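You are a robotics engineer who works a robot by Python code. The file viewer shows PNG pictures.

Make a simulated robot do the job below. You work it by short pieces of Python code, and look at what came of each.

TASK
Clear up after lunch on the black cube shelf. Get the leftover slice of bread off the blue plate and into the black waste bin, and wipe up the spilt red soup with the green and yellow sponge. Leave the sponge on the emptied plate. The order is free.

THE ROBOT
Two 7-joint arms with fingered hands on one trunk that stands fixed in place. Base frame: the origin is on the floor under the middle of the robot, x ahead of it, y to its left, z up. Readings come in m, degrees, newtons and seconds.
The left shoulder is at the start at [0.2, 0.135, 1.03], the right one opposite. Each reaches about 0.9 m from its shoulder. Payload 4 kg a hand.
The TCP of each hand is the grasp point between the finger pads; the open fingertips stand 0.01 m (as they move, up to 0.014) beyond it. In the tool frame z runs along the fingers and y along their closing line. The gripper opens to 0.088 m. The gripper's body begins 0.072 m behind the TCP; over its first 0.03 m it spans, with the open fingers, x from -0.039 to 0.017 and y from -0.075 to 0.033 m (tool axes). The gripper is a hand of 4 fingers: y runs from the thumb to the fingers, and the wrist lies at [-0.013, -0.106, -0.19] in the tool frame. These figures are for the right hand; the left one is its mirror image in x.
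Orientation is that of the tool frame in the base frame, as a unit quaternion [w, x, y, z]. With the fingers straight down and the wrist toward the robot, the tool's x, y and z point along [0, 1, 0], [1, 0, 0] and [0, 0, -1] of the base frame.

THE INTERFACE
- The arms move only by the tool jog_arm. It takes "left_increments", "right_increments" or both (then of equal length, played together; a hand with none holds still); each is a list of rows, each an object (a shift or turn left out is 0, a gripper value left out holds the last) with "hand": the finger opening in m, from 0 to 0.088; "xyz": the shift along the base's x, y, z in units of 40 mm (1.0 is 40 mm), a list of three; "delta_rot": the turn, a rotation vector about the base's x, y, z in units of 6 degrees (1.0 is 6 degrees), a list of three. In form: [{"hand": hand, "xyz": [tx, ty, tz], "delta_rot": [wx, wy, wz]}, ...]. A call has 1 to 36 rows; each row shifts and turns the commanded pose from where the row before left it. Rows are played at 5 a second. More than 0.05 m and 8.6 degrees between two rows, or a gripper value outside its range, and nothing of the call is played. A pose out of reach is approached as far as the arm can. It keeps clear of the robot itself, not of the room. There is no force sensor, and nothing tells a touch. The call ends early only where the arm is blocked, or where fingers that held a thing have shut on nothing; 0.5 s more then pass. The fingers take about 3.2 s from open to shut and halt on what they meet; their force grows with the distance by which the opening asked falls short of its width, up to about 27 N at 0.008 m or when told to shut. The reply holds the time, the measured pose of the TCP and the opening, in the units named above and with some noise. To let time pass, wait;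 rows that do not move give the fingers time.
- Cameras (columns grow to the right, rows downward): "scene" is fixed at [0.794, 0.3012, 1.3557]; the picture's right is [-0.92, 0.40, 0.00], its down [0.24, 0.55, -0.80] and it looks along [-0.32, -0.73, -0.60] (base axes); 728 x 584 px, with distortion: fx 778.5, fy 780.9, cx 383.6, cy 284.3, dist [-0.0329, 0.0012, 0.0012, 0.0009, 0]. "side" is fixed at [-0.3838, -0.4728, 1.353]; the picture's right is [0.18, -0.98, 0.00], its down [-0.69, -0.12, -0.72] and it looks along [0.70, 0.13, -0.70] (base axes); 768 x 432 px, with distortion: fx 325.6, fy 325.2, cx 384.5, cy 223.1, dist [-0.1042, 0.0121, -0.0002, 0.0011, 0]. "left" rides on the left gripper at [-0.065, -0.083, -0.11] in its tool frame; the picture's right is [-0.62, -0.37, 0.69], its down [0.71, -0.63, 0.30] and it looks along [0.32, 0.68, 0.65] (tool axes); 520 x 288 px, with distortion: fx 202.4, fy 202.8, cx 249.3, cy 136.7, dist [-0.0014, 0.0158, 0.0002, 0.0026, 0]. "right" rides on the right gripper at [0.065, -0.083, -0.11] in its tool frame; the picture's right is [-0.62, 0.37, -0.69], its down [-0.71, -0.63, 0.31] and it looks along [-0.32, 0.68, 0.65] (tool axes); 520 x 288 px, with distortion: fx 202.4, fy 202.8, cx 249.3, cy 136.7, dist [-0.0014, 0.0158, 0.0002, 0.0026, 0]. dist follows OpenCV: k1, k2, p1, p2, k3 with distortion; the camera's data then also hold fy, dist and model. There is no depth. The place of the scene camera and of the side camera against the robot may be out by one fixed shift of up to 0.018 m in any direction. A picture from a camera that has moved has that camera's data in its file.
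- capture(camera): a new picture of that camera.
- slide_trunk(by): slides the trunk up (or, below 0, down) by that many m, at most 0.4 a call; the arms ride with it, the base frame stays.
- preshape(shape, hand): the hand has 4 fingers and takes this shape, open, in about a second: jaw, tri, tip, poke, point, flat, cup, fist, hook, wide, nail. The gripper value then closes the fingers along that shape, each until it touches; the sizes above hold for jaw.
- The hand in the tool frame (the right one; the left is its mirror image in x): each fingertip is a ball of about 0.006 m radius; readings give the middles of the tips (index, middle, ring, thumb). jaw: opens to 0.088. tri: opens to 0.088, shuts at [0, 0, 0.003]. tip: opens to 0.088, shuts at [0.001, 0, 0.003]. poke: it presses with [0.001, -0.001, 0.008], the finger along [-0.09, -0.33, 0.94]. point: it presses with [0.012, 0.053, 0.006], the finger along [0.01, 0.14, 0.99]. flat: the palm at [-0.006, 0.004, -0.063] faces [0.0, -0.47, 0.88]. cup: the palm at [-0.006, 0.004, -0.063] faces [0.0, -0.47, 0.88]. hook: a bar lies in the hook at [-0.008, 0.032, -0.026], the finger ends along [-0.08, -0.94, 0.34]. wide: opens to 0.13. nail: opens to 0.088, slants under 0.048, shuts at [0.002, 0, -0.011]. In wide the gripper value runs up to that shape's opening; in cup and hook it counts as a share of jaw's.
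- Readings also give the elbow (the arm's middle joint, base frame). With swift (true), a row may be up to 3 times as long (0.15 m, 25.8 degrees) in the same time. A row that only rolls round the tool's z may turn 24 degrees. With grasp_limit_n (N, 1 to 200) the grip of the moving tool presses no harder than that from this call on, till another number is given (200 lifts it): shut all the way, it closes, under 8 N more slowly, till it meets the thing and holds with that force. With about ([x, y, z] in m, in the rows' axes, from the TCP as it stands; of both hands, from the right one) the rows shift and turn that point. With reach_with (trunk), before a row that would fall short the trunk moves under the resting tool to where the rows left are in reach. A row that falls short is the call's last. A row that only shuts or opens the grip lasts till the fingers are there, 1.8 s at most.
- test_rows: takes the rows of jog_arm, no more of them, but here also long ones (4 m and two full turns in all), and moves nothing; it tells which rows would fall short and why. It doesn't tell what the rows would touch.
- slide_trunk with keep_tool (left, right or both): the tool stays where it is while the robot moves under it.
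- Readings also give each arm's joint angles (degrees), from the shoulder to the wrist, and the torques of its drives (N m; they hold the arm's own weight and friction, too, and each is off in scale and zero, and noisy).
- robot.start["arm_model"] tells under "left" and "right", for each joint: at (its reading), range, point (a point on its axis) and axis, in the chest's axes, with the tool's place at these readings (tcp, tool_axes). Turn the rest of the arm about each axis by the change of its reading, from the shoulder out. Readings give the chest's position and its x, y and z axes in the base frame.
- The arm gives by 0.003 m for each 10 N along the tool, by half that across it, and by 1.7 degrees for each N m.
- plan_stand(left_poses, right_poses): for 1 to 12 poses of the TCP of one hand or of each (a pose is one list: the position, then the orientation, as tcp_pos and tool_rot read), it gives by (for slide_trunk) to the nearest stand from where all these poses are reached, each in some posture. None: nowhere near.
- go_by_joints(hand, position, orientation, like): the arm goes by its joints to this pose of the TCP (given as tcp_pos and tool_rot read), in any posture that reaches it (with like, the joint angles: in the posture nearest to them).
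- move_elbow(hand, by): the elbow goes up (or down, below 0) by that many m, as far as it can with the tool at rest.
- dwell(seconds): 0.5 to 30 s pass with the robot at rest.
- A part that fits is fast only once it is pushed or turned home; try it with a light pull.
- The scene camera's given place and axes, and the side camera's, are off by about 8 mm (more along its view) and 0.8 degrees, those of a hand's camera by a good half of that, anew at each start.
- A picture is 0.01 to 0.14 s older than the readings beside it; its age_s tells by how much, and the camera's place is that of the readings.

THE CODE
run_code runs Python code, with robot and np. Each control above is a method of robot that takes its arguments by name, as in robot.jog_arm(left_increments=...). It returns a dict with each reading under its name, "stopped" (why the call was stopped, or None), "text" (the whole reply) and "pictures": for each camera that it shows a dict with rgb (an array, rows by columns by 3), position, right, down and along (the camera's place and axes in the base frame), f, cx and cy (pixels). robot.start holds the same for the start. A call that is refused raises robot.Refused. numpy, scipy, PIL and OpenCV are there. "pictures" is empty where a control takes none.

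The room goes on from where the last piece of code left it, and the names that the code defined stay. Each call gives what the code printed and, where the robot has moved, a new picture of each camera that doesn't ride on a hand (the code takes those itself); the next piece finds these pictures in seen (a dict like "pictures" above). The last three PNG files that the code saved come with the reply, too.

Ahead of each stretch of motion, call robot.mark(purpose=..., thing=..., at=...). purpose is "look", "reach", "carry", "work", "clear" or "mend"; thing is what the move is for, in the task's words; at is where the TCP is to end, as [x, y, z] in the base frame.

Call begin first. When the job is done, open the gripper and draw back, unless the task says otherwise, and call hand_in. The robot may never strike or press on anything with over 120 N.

Request:
begin()

```text
The code runs in /workdir/runs/start0.
t: 0.0
left_tcp_pos: [0.5856, -0.0656, 0.9728]
left_tool_rot: [-0.001, 0.708, 0.706, -0.001]
left_width: 0.0876
left_shape: jaw
left_fingertips: [[-0.0046, 0.0492, 0.0022], [0.0082, 0.0504, 0.0031], [0.0232, 0.05, -0.0003], [0.0004, -0.0501, 0.0016]]
left_joint angles: [-31.7, 9.7, 2.4, 129.0, -66.1, 22.0, 92.6]
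left_joint torques: [0.16, -9.68, 0.09, -4.85, -0.14, -0.01, 0.08]
left_elbow: [0.2821, 0.0834, 1.3783]
right_tcp_pos: [0.3626, -0.4659, 0.9551]
right_tool_rot: [0.0, 0.707, 0.707, -0.001]
right_width: 0.0877
right_shape: jaw
right_fingertips: [[0.005, 0.0495, 0.0012], [-0.0089, 0.0497, 0.0033], [-0.0231, 0.0499, 0.0004], [0.0001, -0.0503, 0.0007]]
right_joint angles: [78.5, 13.2, -2.6, 127.9, 54.8, 47.5, -122.5]
right_joint torques: [0.85, -11.15, -0.19, -3.78, 0.2, 0.29, -0.05]
right_elbow: [0.2242, -0.2504, 1.3742]
trunk travel left (down, up): [-0.485, 0.285]
chest position: [0.2004, -0.0008, 1.0298]
chest axes: [[1.0, 0.0, -0.0011], [0.0, 1.0, 0.0004], [0.0011, -0.0004, 1.0]]
at 0 s; pictures: scene, side
```

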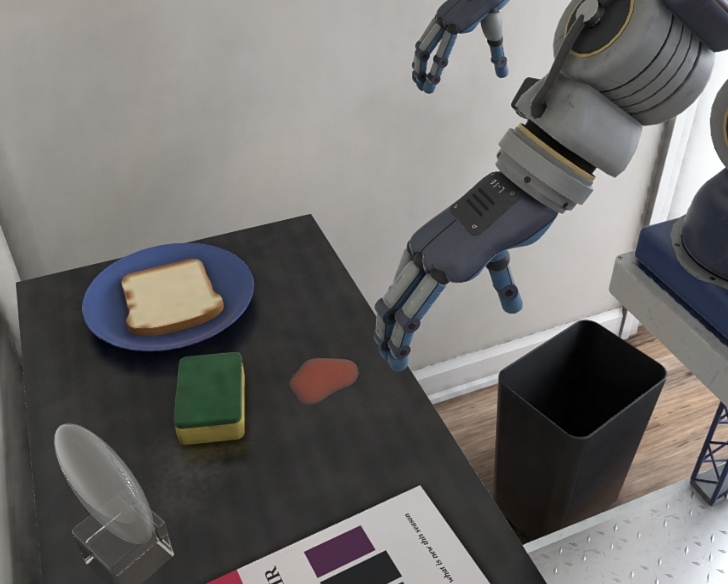

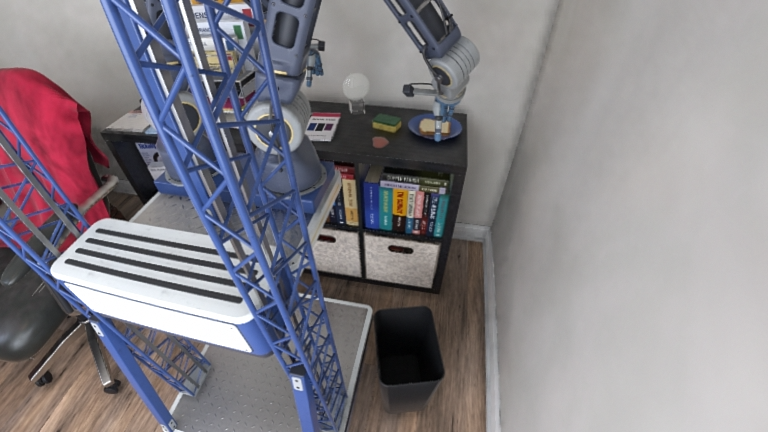

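```python
from PIL import Image
import cv2, json
print(robot.start.keys())
for k,v in robot.start['pictures'].items():
    print(k,{a:(b if a!='rgb' else b.shape) for a,b in v.items()})
print(robot.start['arm_model'])
P0={}
for c in ['scene','side','left','right']:
    r=robot.capture(camera=c); P0[c]=r['pictures'][c]
    print(c,{a:(b if a!='rgb' else b.shape) for a,b in P0[c].items()})
def save(p,name,scale=2,box=None):
    im=Image.fromarray(np.asarray(p['rgb']).astype(np.uint8))
    if box: im=im.crop(box)
    im=im.resize((int(im.width*scale),int(im.height*scale)),Image.LANCZOS); im.save(name)
save(P0['left'],'l.png');save(P0['right'],'r.png');save(P0['side'],'s.png',5,(290,60,490,200))
```

```text
dict_keys(['stopped', 'text', 't', 'left_tcp_pos', 'left_tool_rot', 'left_width', 'left_shape', 'left_fingertips', 'left_joint angles', 'left_joint torques', 'left_elbow', 'right_tcp_pos', 'right_tool_rot', 'right_width', 'right_shape', 'right_fingertips', 'right_joint angles', 'right_joint torques', 'right_elbow', 'trunk travel left (down, up)', 'chest position', 'chest axes', 'pictures', 'arm_model'])
scene {'position': array([0.794 , 0.3012, 1.3557]), 'right': array([-0.9172,  0.3984,  0.    ]), 'down': array([ 0.2406,  0.554 , -0.797 ]), 'along': array([-0.3175, -0.731 , -0.604 ]), 'f': 778.5, 'cx': 383.6, 'cy': 284.3, 'fy': 780.9, 'dist': array([-0.0329,  0.0012,  0.0012,  0.0009,  0.    ]), 'model': 'radial', 'age_s': 0.043, 'rgb': (584, 728, 3)}
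right {'position': array([ 0.2801, -0.4007,  1.0661]), 'right': array([ 0.3683, -0.6204,  0.6925]), 'down': array([-0.6304, -0.714 , -0.3044]), 'along': array([ 0.6833, -0.3244, -0.6541]), 'f': 202.4, 'cx': 249.3, 'cy': 136.7, 'fy': 202.8, 'dist': array([-0.0014,  0.0158,  0.0002,  0.0026,  0.    ]), 'model': 'radial', 'age_s': 0.024, 'rgb': (288, 520, 3)}
left {'position': array([ 0.5028, -0.1311,  1.0834]), 'right': array([-0.3677, -0.6209, -0.6923]), 'down': array([-0.6306,  0.7136, -0.305 ]), 'along': array([ 0.6835,  0.3245, -0.6539]), 'f': 202.4, 'cx': 249.3, 'cy': 136.7, 'fy': 202.8, 'dist': array([-0.0014,  0.0158,  0.0002,  0.0026,  0.    ]), 'model': 'radial', 'age_s': 0.028, 'rgb': (288, 520, 3)}
side {'position': array([-0.3838, -0.4728,  1.353 ]), 'right': array([ 0.1788, -0.9839,  0.    ]), 'down': array([-0.6872, -0.1249, -0.7157]), 'along': array([ 0.7041,  0.128 , -0.6984]), 'f': 325.6, 'cx': 384.5, 'cy': 223.1, 'fy': 325.2, 'dist': array([-0.1042,  0.0121, -0.0002,  0.0011,  0.    ]), 'model': 'radial', 'age_s': 0.029, 'rgb': (432, 768, 3)}
{'left': {'at': [-31.71, 9.71, 2.39, 128.95, -66.11, 22.02, 92.61], 'range': [[-124.0, 124.0], [-84.0, 118.0], [-147.0, 147.0], [2.0, 147.0], [-164.0, 164.0], [-115.0, 115.0], [-172.0, 172.0]], 'point': [[-0.0009, 0.1354, -0.1496], [-0.0011, 0.1354, 0.0004], [0.0143, 0.1259, 0.107], [0.0804, 0.0832, 0.3496], [0.1593, 0.0294, 0.2973], [0.2777, -0.052, 0.1343], [0.3199, -0.052, 0.0785]], 'axis': [[-0.0011, 0.0004, 1.0], [0.5256, 0.8507, 0.0002], [-0.1424, 0.0882, -0.9859], [0.5601, 0.8284, -0.0068], [-0.5451, 0.3747, 0.75], [0.7972, -0.0452, 0.602], [-0.6026, 0.0003, 0.798]], 'slides': [False, False, False, False, False, False, False], 'tcp': [0.3838, -0.0647, -0.0553], 'tool_axes': [[-0.0001, 1.0, -0.0004], [1.0, 0.0001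, 0.001], [0.001, -0.0004, -1.0]]}, 'right': {'at': [78.52, 13.16, -2.63, 127.92, 54.8, 47.54, -122.54], 'range': [[-124.0, 124.0], [-84.0, 118.0], [-147.0, 147.0], [2.0, 147.0], [-164.0, 164.0], [-115.0, 115.0], [-172.0, 172.0]], 'point': [[-0.0009, -0.1346, -0.1495], [-0.0011, -0.1346, 0.0005], [0.0037, -0.1587, 0.1058], [0.0204, -0.2505, 0.3431], [0.0343, -0.3425, 0.2869], [0.0539, -0.4778, 0.1179], [0.0961, -0.4778, 0.062]], 'axis': [[0.0011, -0.0004, -1.0], [0.98, 0.1991, 0.001], [0.0443, -0.2228, 0.9739], [0.9878, 0.1551, -0.0094], [0.0903, -0.6223, -0.7776], [0.6727, -0.5376, 0.5084], [0.6027, -0.0003, -0.798]], 'slides': [False, False, False, False, False, False, False], 'tcp': [0.16, -0.4652, -0.0718], 'tool_axes': [[0.0, 1.0, -0.0004], [1.0, 0.0, 0.0011], [0.0011, -0.0004, -1.0]]}}
scene {'position': array([0.794 , 0.3012, 1.3557]), 'right': array([-0.9172,  0.3984,  0.    ]), 'down': array([ 0.2406,  0.554 , -0.797 ]), 'along': array([-0.3175, -0.731 , -0.604 ]), 'f': 778.5, 'cx': 383.6, 'cy': 284.3, 'fy': 780.9, 'dist': array([-0.0329,  0.0012,  0.0012,  0.0009,  0.    ]), 'model': 'radial', 'age_s': 0.043, 'rgb': (584, 728, 3)}
side {'position': array([-0.3838, -0.4728,  1.353 ]), 'right': array([ 0.1788, -0.9839,  0.    ]), 'down': array([-0.6872, -0.1249, -0.7157]), 'along': array([ 0.7041,  0.128 , -0.6984]), 'f': 325.6, 'cx': 384.5, 'cy': 223.1, 'fy': 325.2, 'dist': array([-0.1042,  0.0121, -0.0002,  0.0011,  0.    ]), 'model': 'radial', 'age_s': 0.029, 'rgb': (432, 768, 3)}
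left {'position': array([ 0.5028, -0.1311,  1.0834]), 'right': array([-0.3677, -0.6209, -0.6923]), 'down': array([-0.6306,  0.7136, -0.305 ]), 'along': array([ 0.6835,  0.3245, -0.6539]), 'f': 202.4, 'cx': 249.3, 'cy': 136.7, 'fy': 202.8, 'dist': array([-0.0014,  0.0158,  0.0002,  0.0026,  0.    ]), 'model': 'radial', 'age_s': 0.028, 'rgb': (288, 520, 3)}
right {'position': array([ 0.2801, -0.4007,  1.0661]), 'right': array([ 0.3683, -0.6204,  0.6925]), 'down': array([-0.6304, -0.714 , -0.3044]), 'along': array([ 0.6833, -0.3244, -0.6541]), 'f': 202.4, 'cx': 249.3, 'cy': 136.7, 'fy': 202.8, 'dist': array([-0.0014,  0.0158,  0.0002,  0.0026,  0.    ]), 'model': 'radial', 'age_s': 0.024, 'rgb': (288, 520, 3)}
at 0 s; pictures: l.png, r.png, s.png
```

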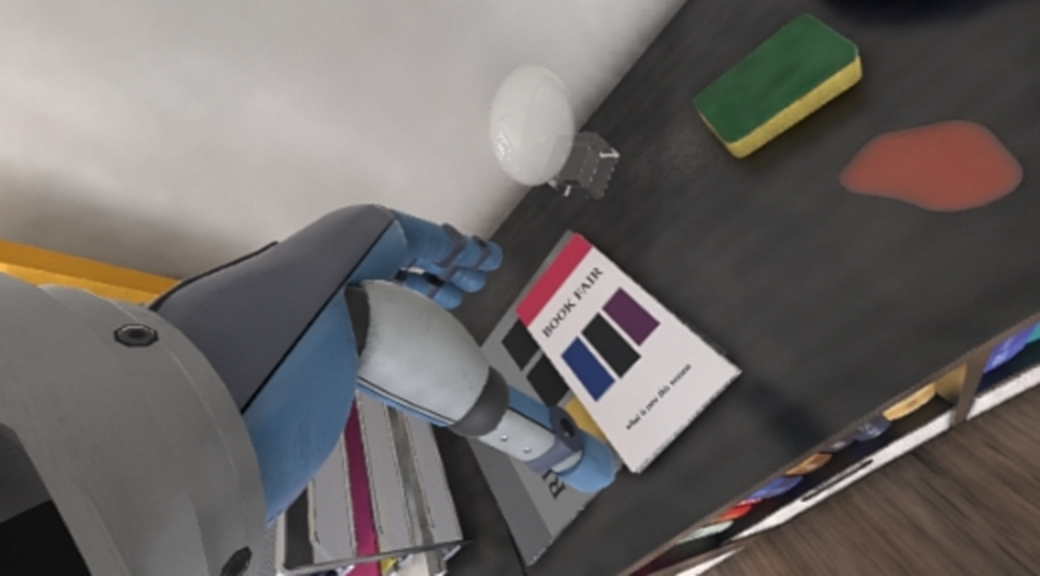

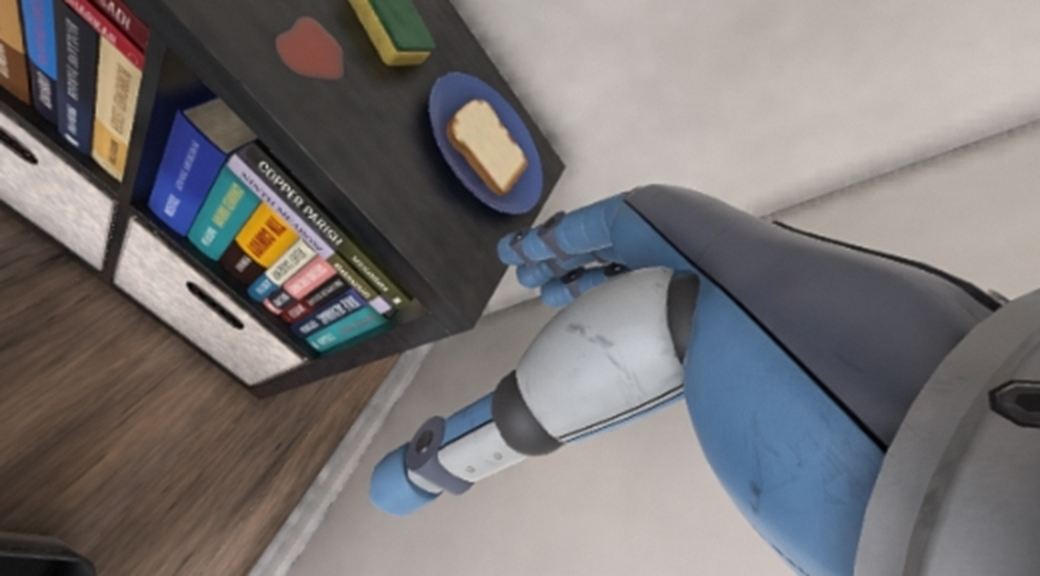

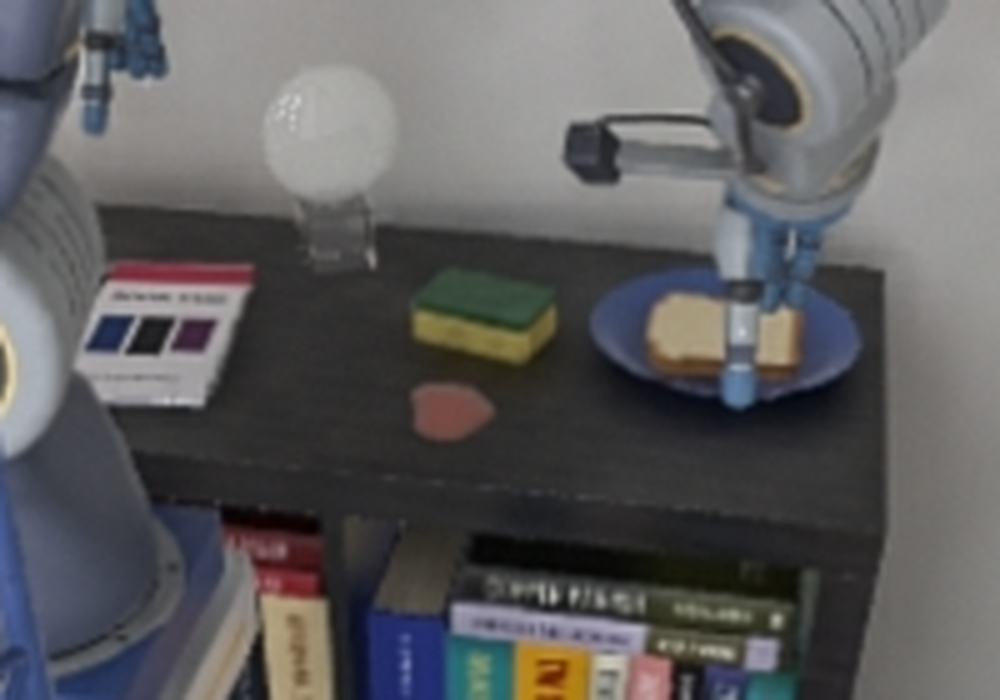

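```python
from PIL import ImageDraw
from scipy.spatial.transform import Rotation as Rot
np.set_printoptions(precision=4,suppress=True,linewidth=150)
def K(p): return np.array([[p['f'],0,p['cx']],[0,p['fy'],p['cy']],[0,0,1.]])
def RM(p): return np.array([p['right'],p['down'],p['along']]).T
def ray(p,uv):
    n=cv2.undistortPointsIter(np.array([[uv]],float),K(p),np.array(p['dist']),None,None,(3,100,1e-10))[0,0]
    d=RM(p)@np.array([n[0],n[1],1]); return np.array(p['position']),d/np.linalg.norm(d)
def onz(p,uv,z):
    o,d=ray(p,uv); return o+d*(z-o[2])/d[2]
def proj(p,X):
    X=np.atleast_2d(X); c=(X-p['position'])@RM(p)
    return cv2.projectPoints(c,np.zeros(3),np.zeros(3),K(p),np.array(p['dist']))[0][:,0]
def tri(*obs):
    A=np.zeros((3,3));b=np.zeros(3);rs=[ray(p,uv) for p,uv in obs]
    for o,d in rs:
        M=np.eye(3)-np.outer(d,d);A+=M;b+=M@o
    X=np.linalg.solve(A,b)
    return X,np.array([np.linalg.norm(np.cross(X-o,d)) for o,d in rs])
def zoom(p,name,box,scale,step=20,pts=None,gamma=1):
    a=np.asarray(p['rgb']).astype(float)/255
    im=Image.fromarray((a**gamma*255).astype(np.uint8)).crop(box)
    im=im.resize((int(im.width*scale),int(im.height*scale)),Image.BICUBIC)
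    d=ImageDraw.Draw(im)
    for u in range((box[0]//step+1)*step,box[2],step):
        x=(u+.5-box[0])*scale; d.line([x,0,x,8],fill='yellow'); d.text((x+2,8),str(u),fill='yellow')
        for v in range((box[1]//step+1)*step,box[3],step):
            y=(v+.5-box[1])*scale; d.ellipse([x-1,y-1,x+1,y+1],fill='cyan')
    for v in range((box[1]//step+1)*step,box[3],step):
        y=(v+.5-box[1])*scale; d.line([0,y,8,y],fill='yellow'); d.text((10,y-5),str(v),fill='yellow')
    if pts is not None:
        for u,v in pts:
            x=(u+.5-box[0])*scale;y=(v+.5-box[1])*scale
            d.ellipse([x-2,y-2,x+2,y+2],fill='magenta')
    im.save(name)
zoom(P0['scene'],'a.png',(70,225,380,460),4)
zoom(P0['left'],'b.png',(330,0,520,120),6)
zoom(P0['right'],'c.png',(120,0,300,180),6)
```

```text
at 0 s; pictures: a.png, b.png, c.png
```

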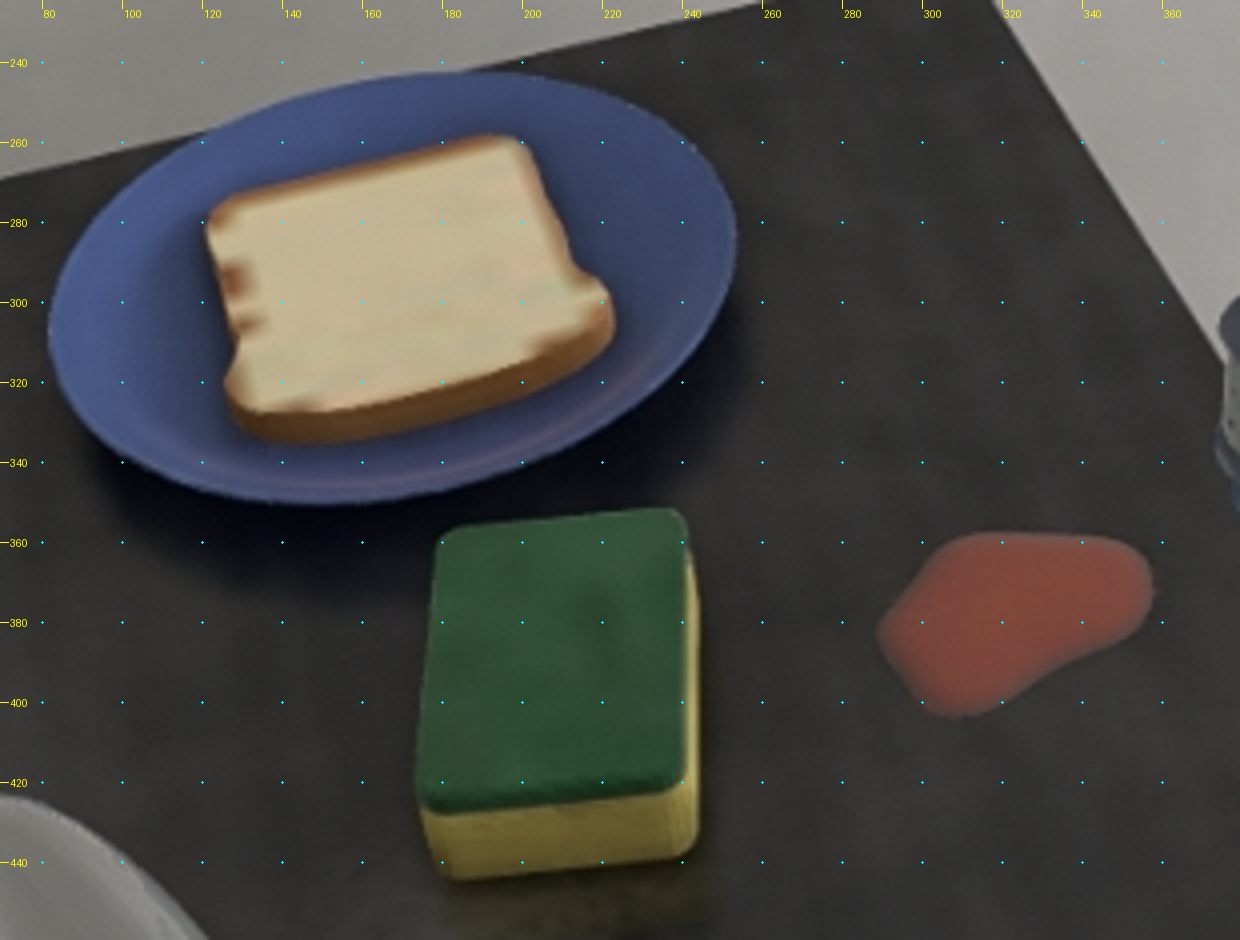

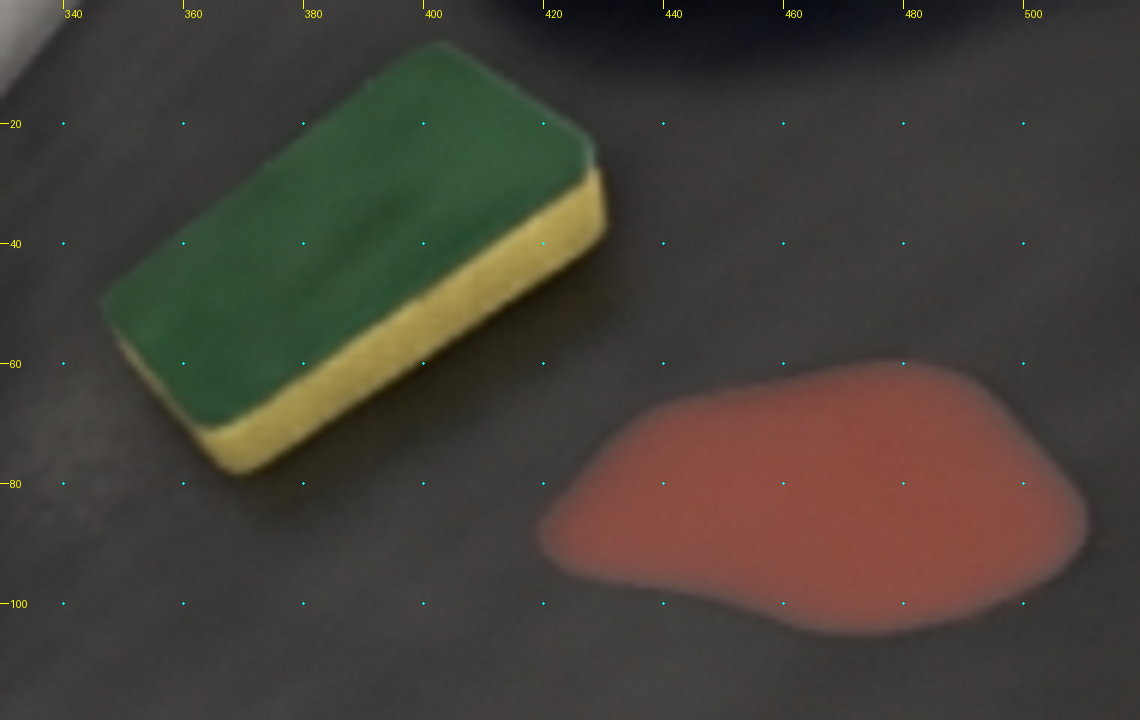

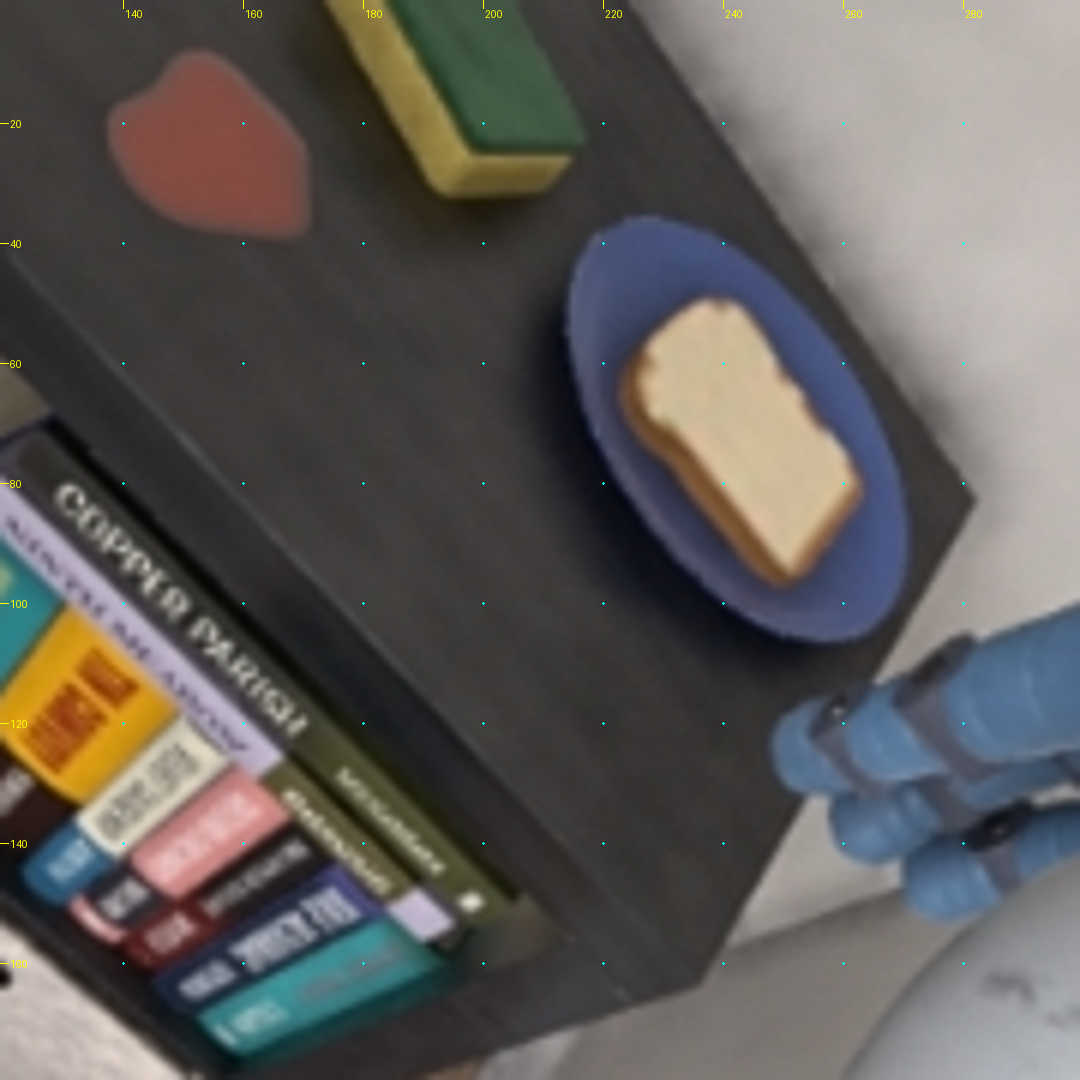

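```python
S,D,L,R=P0['scene'],P0['side'],P0['left'],P0['right']
def sd(x,y): return (290+x/5-.5,60+y/5-.5)
pts={
'shelf_far_right':[(S,(16.5,282)),(R,(281.7,82.5)),(D,sd(883,270))],
'shelf_near_right':[(S,(311,214)),(R,(236,163.5)),(D,sd(885,530))],
'sponge_top_near_-y':[(S,(241.5,350.5)),(L,(430.5,23.5)),(R,(197.5,24)),(D,sd(525,325))],
'sponge_top_far_-y':[(S,(179,356.5)),(L,(402,5)),(R,(217.5,23)),(D,sd(560,287))],
'sponge_top_far_+y':[(S,(172.5,425)),(L,(345,49.5)),(D,sd(450,266))],
'sponge_top_near_+y':[(S,(241,418)),(L,(362.5,71)),(D,sd(410,301))],
'bread_near_-y':[(S,(199,258)),(R,(251,95))],
'bread_far_-y':[(S,(121,276)),(R,(263,80.5))],
'flyer_near_-y':[(S,(420,485.5)),(L,(370.5,186)),(D,sd(205,405))],
}
for k,o in pts.items():
    X,e=tri(*o); print(k,X,e)
    if len(o)>2: print('    ',tri(*o[:2])[0],tri(o[0],o[-1])[0])
def redc(p):
    a=p['rgb'].astype(int);m=((a[...,0]-a[...,1]>28)&(a[...,0]-a[...,2]>28)&(a[...,0]<175)).astype(np.uint8)
    return m
cs={}
for n,p,seed in [('S',S,(320,378)),('L',L,(470,82)),('R',R,(154,24)),('D',D,(380,142))]:
    m=redc(p);_,lab=cv2.connectedComponents(m);mm=(lab==lab[seed[1],seed[0]]).astype(np.uint8)
    c=max(cv2.findContours(mm,0,1)[0],key=len)[:,0].astype(float);cs[n]=c
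    for z in (0.76,0.77,0.78):
        W=np.array([onz(p,u,z) for u in c]);M=cv2.moments((W[:,:2]*1000).astype(np.float32))
        print(n,z,np.round([M['m10']/M['m00'],M['m01']/M['m00'],M['m00']],1),W.min(0),W.max(0))
zoom(S,'a.png',(470,300,728,584),4,gamma=.6)
zoom(D,'b.png',(330,270,510,432),6,gamma=.6)
zoom(S,'c.png',(360,0,560,390),3)
```

```text
shelf_far_right [ 0.9026 -0.5727  0.7647] [0.0183 0.0191 0.0051]
     [ 0.901  -0.5672  0.7686] [ 0.9045 -0.5816  0.7698]
shelf_near_right [ 0.5169 -0.5702  0.7706] [0.0159 0.0165 0.0076]
     [ 0.5174 -0.5604  0.7799] [ 0.5159 -0.5802  0.773 ]
sponge_top_near_-y [ 0.6871 -0.3074  0.7936] [0.0165 0.0144 0.0132 0.0072]
     [ 0.6862 -0.2922  0.8151] [ 0.6855 -0.3183  0.8001]
sponge_top_far_-y [ 0.7487 -0.3238  0.7939] [0.0167 0.0144 0.0114 0.0078]
     [ 0.7465 -0.3127  0.8085] [ 0.7486 -0.3346  0.8008]
sponge_top_far_+y [ 0.7744 -0.2377  0.7957] [0.0106 0.0136 0.0052]
     [ 0.7713 -0.2303  0.8039] [ 0.7742 -0.2456  0.7974]
sponge_top_near_+y [ 0.7129 -0.2199  0.7973] [0.0098 0.0121 0.0059]
     [ 0.7104 -0.2115  0.809 ] [ 0.7112 -0.228   0.7976]
bread_near_-y [ 0.6847 -0.4986  0.7917] [0.0158 0.0158]
bread_far_-y [ 0.7793 -0.5038  0.7869] [0.0169 0.0169]
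flyer_near_-y [ 0.5829 -0.1022  0.7741] [0.0051 0.0072 0.0058]
     [ 0.5843 -0.0982  0.7875] [ 0.5782 -0.1072  0.7721]
S 0.76 [ 608.7 -292.4 3149.4] [ 0.5699 -0.3235  0.76  ] [ 0.6432 -0.2622  0.76  ]
S 0.77 [ 611.8 -282.4 3044.6] [ 0.5736 -0.313   0.77  ] [ 0.6457 -0.2527  0.77  ]
S 0.78 [ 614.9 -272.4 2941.5] [ 0.5774 -0.3025  0.78  ] [ 0.6482 -0.2433  0.78  ]
L 0.76 [ 621.6 -256.4 2661.1] [ 0.5859 -0.2844  0.76  ] [ 0.6538 -0.2287  0.76  ]
L 0.77 [ 617.9 -252.5 2499.1] [ 0.5833 -0.2797  0.77  ] [ 0.6491 -0.2257  0.77  ]
L 0.78 [ 614.2 -248.6 2342.1] [ 0.5807 -0.2749  0.78  ] [ 0.6444 -0.2227  0.78  ]
R 0.76 [ 606.5 -265.3 2558.3] [ 0.571  -0.2934  0.76  ] [ 0.6383 -0.2387  0.76  ]
R 0.77 [ 595.8 -269.7 2393.9] [ 0.5615 -0.2969  0.77  ] [ 0.6266 -0.244   0.77  ]
R 0.78 [ 585.1 -274.1 2234.9] [ 0.552  -0.3004  0.78  ] [ 0.6149 -0.2492  0.78  ]
D 0.76 [ 616.2 -272.6 1981.4] [ 0.5863 -0.297   0.76  ] [ 0.6443 -0.2498  0.76  ]
D 0.77 [ 599.3 -275.9 1915.2] [ 0.5699 -0.3     0.77  ] [ 0.6269 -0.2535  0.77  ]
D 0.78 [ 582.5 -279.3 1850. ] [ 0.5536 -0.3029  0.78  ] [ 0.6096 -0.2573  0.78  ]
at 0 s; pictures: a.png, b.png, c.png
```

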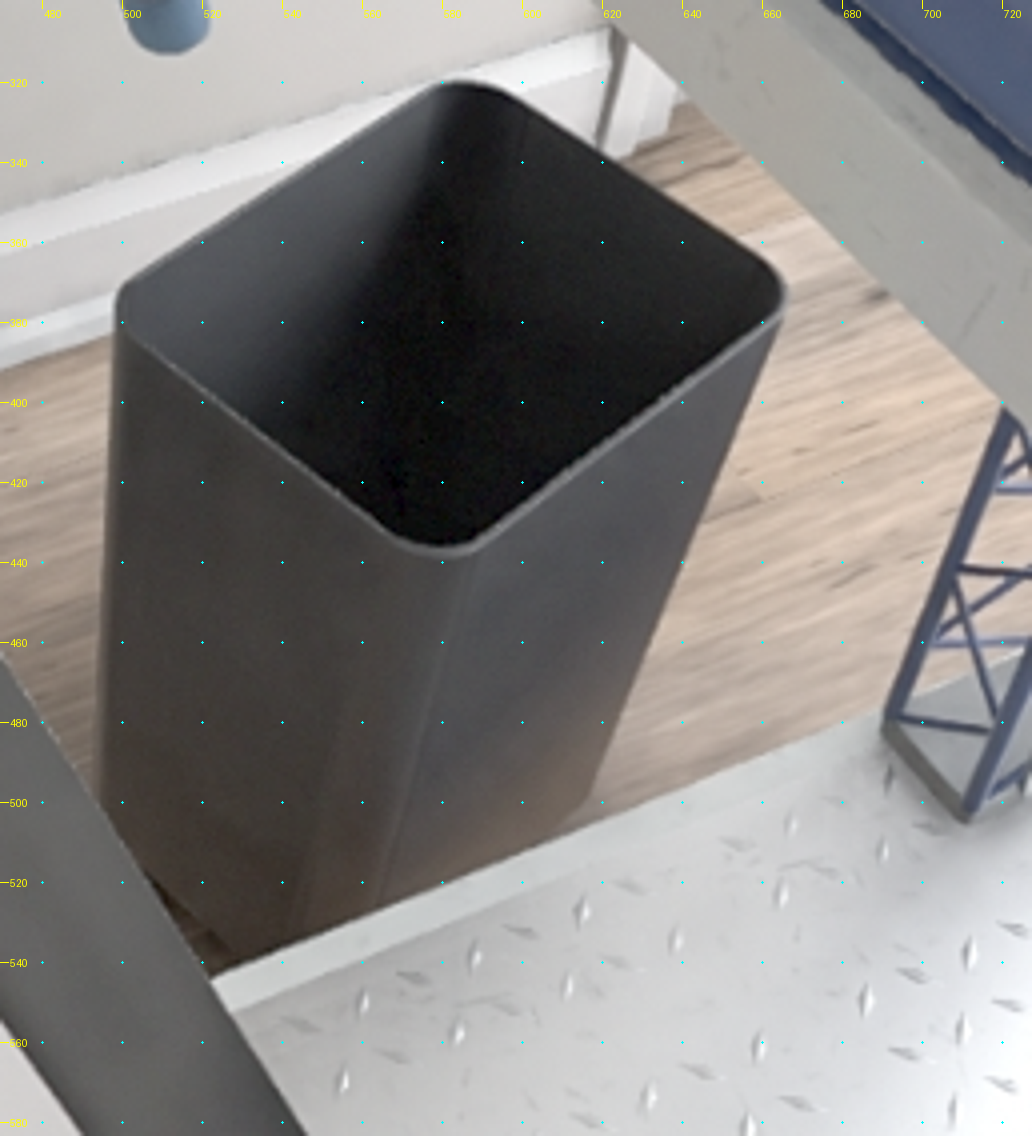

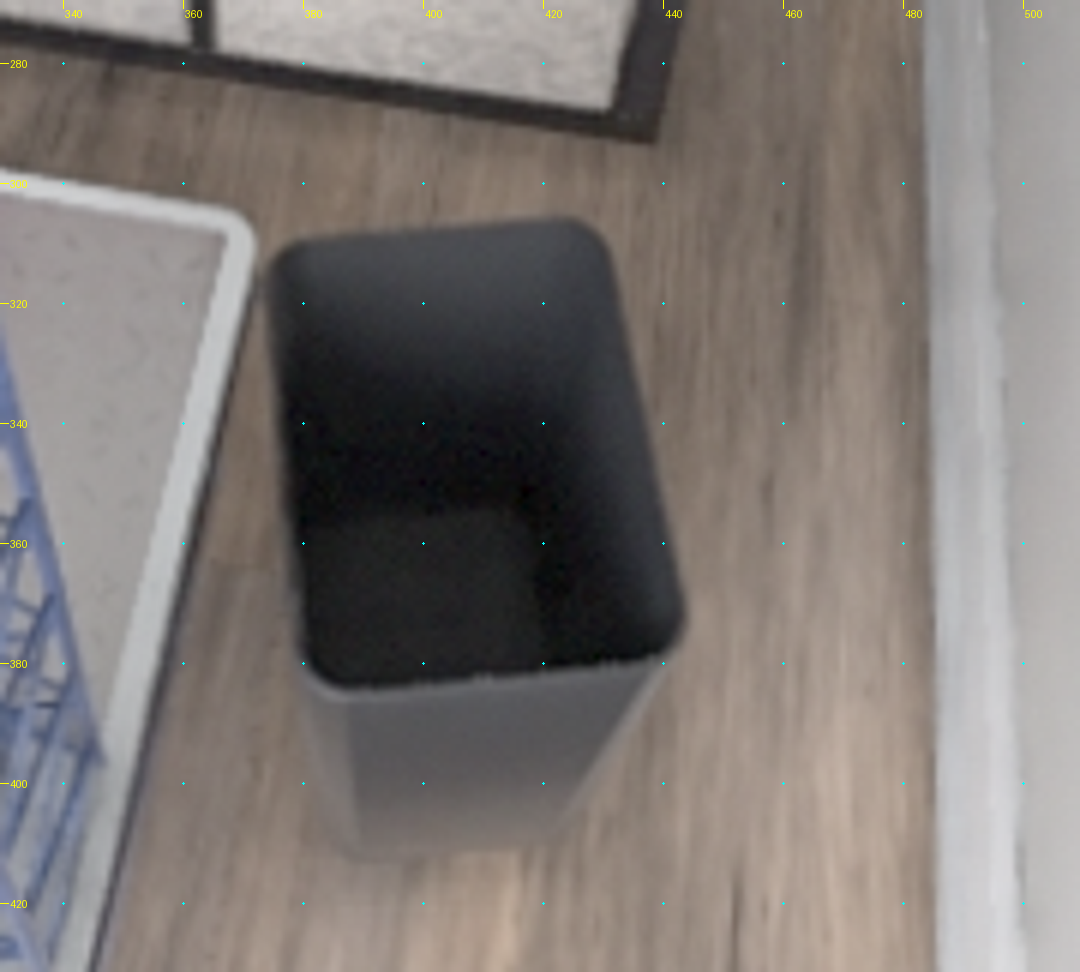

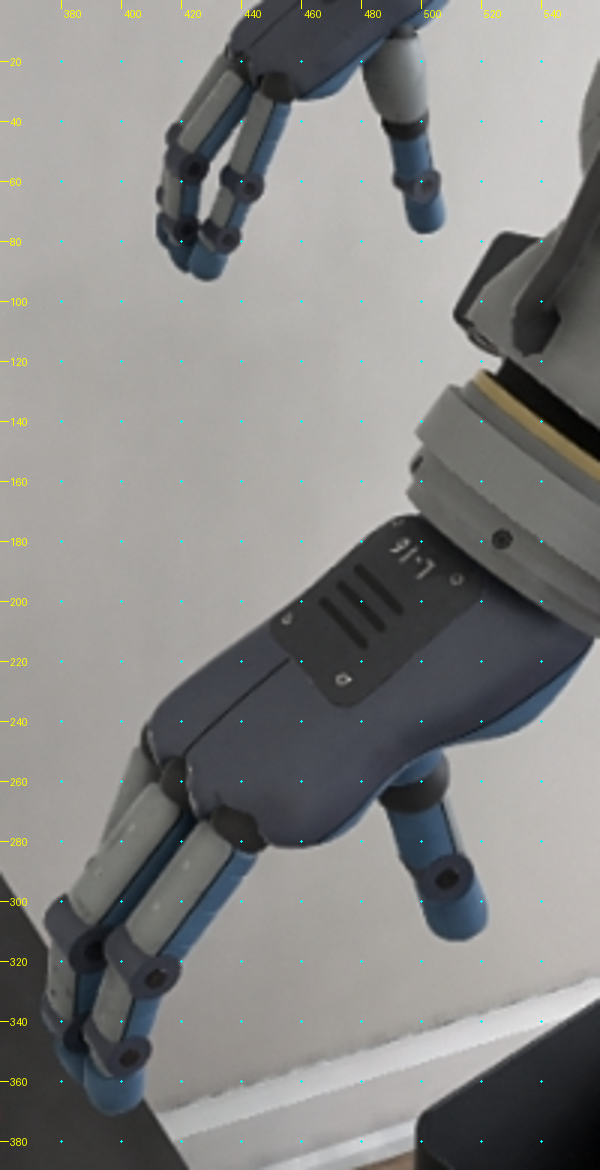

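```python
def Q(q): return Rot.from_quat([q[1],q[2],q[3],q[0]])
def tips(r,h): return np.array(r[h+'_tcp_pos'])+Q(r[h+'_tool_rot']).apply(np.array(r[h+'_fingertips']))
r0=robot.start
TL,TR=tips(r0,'left'),tips(r0,'right')
for n,p in P0.items():
    print(n,proj(p,TL).round(1).tolist(),proj(p,TR).round(1).tolist())
zoom(L,'a.png',(190,100,330,260),7,10,proj(L,TL))
zoom(R,'b.png',(170,100,320,270),7,10,proj(R,TR))
zoom(D,'c.png',(295,50,475,180),7,10,np.vstack([proj(D,TL),proj(D,TR)]))
```

```text
scene [[380.8, 372.8], [386.4, 385.9], [395.7, 396.4], [505.5, 339.6]] [[423.0, 120.4], [417.7, 117.4], [412.6, 110.5], [494.3, 104.3]]
side [[319.1, 77.4], [315.6, 77.4], [311.1, 76.2], [306.7, 88.6]] [[434.5, 122.7], [439.8, 123.9], [445.3, 123.3], [433.9, 141.8]]
left [[240.4, 130.7], [232.4, 140.1], [220.4, 150.5], [292.0, 242.1]] [[-4449.6, 2132.3], [-4432.8, 2197.3], [-3625.2, 1935.0], [-484.0, 296.5]]
right [[47.4, -490.8], [21.6, -547.2], [-24.1, -667.1], [-518.0, -1464.2]] [[258.4, 130.0], [265.9, 141.4], [277.1, 151.0], [205.8, 241.8]]
at 0 s; pictures: a.png, b.png, c.png
```

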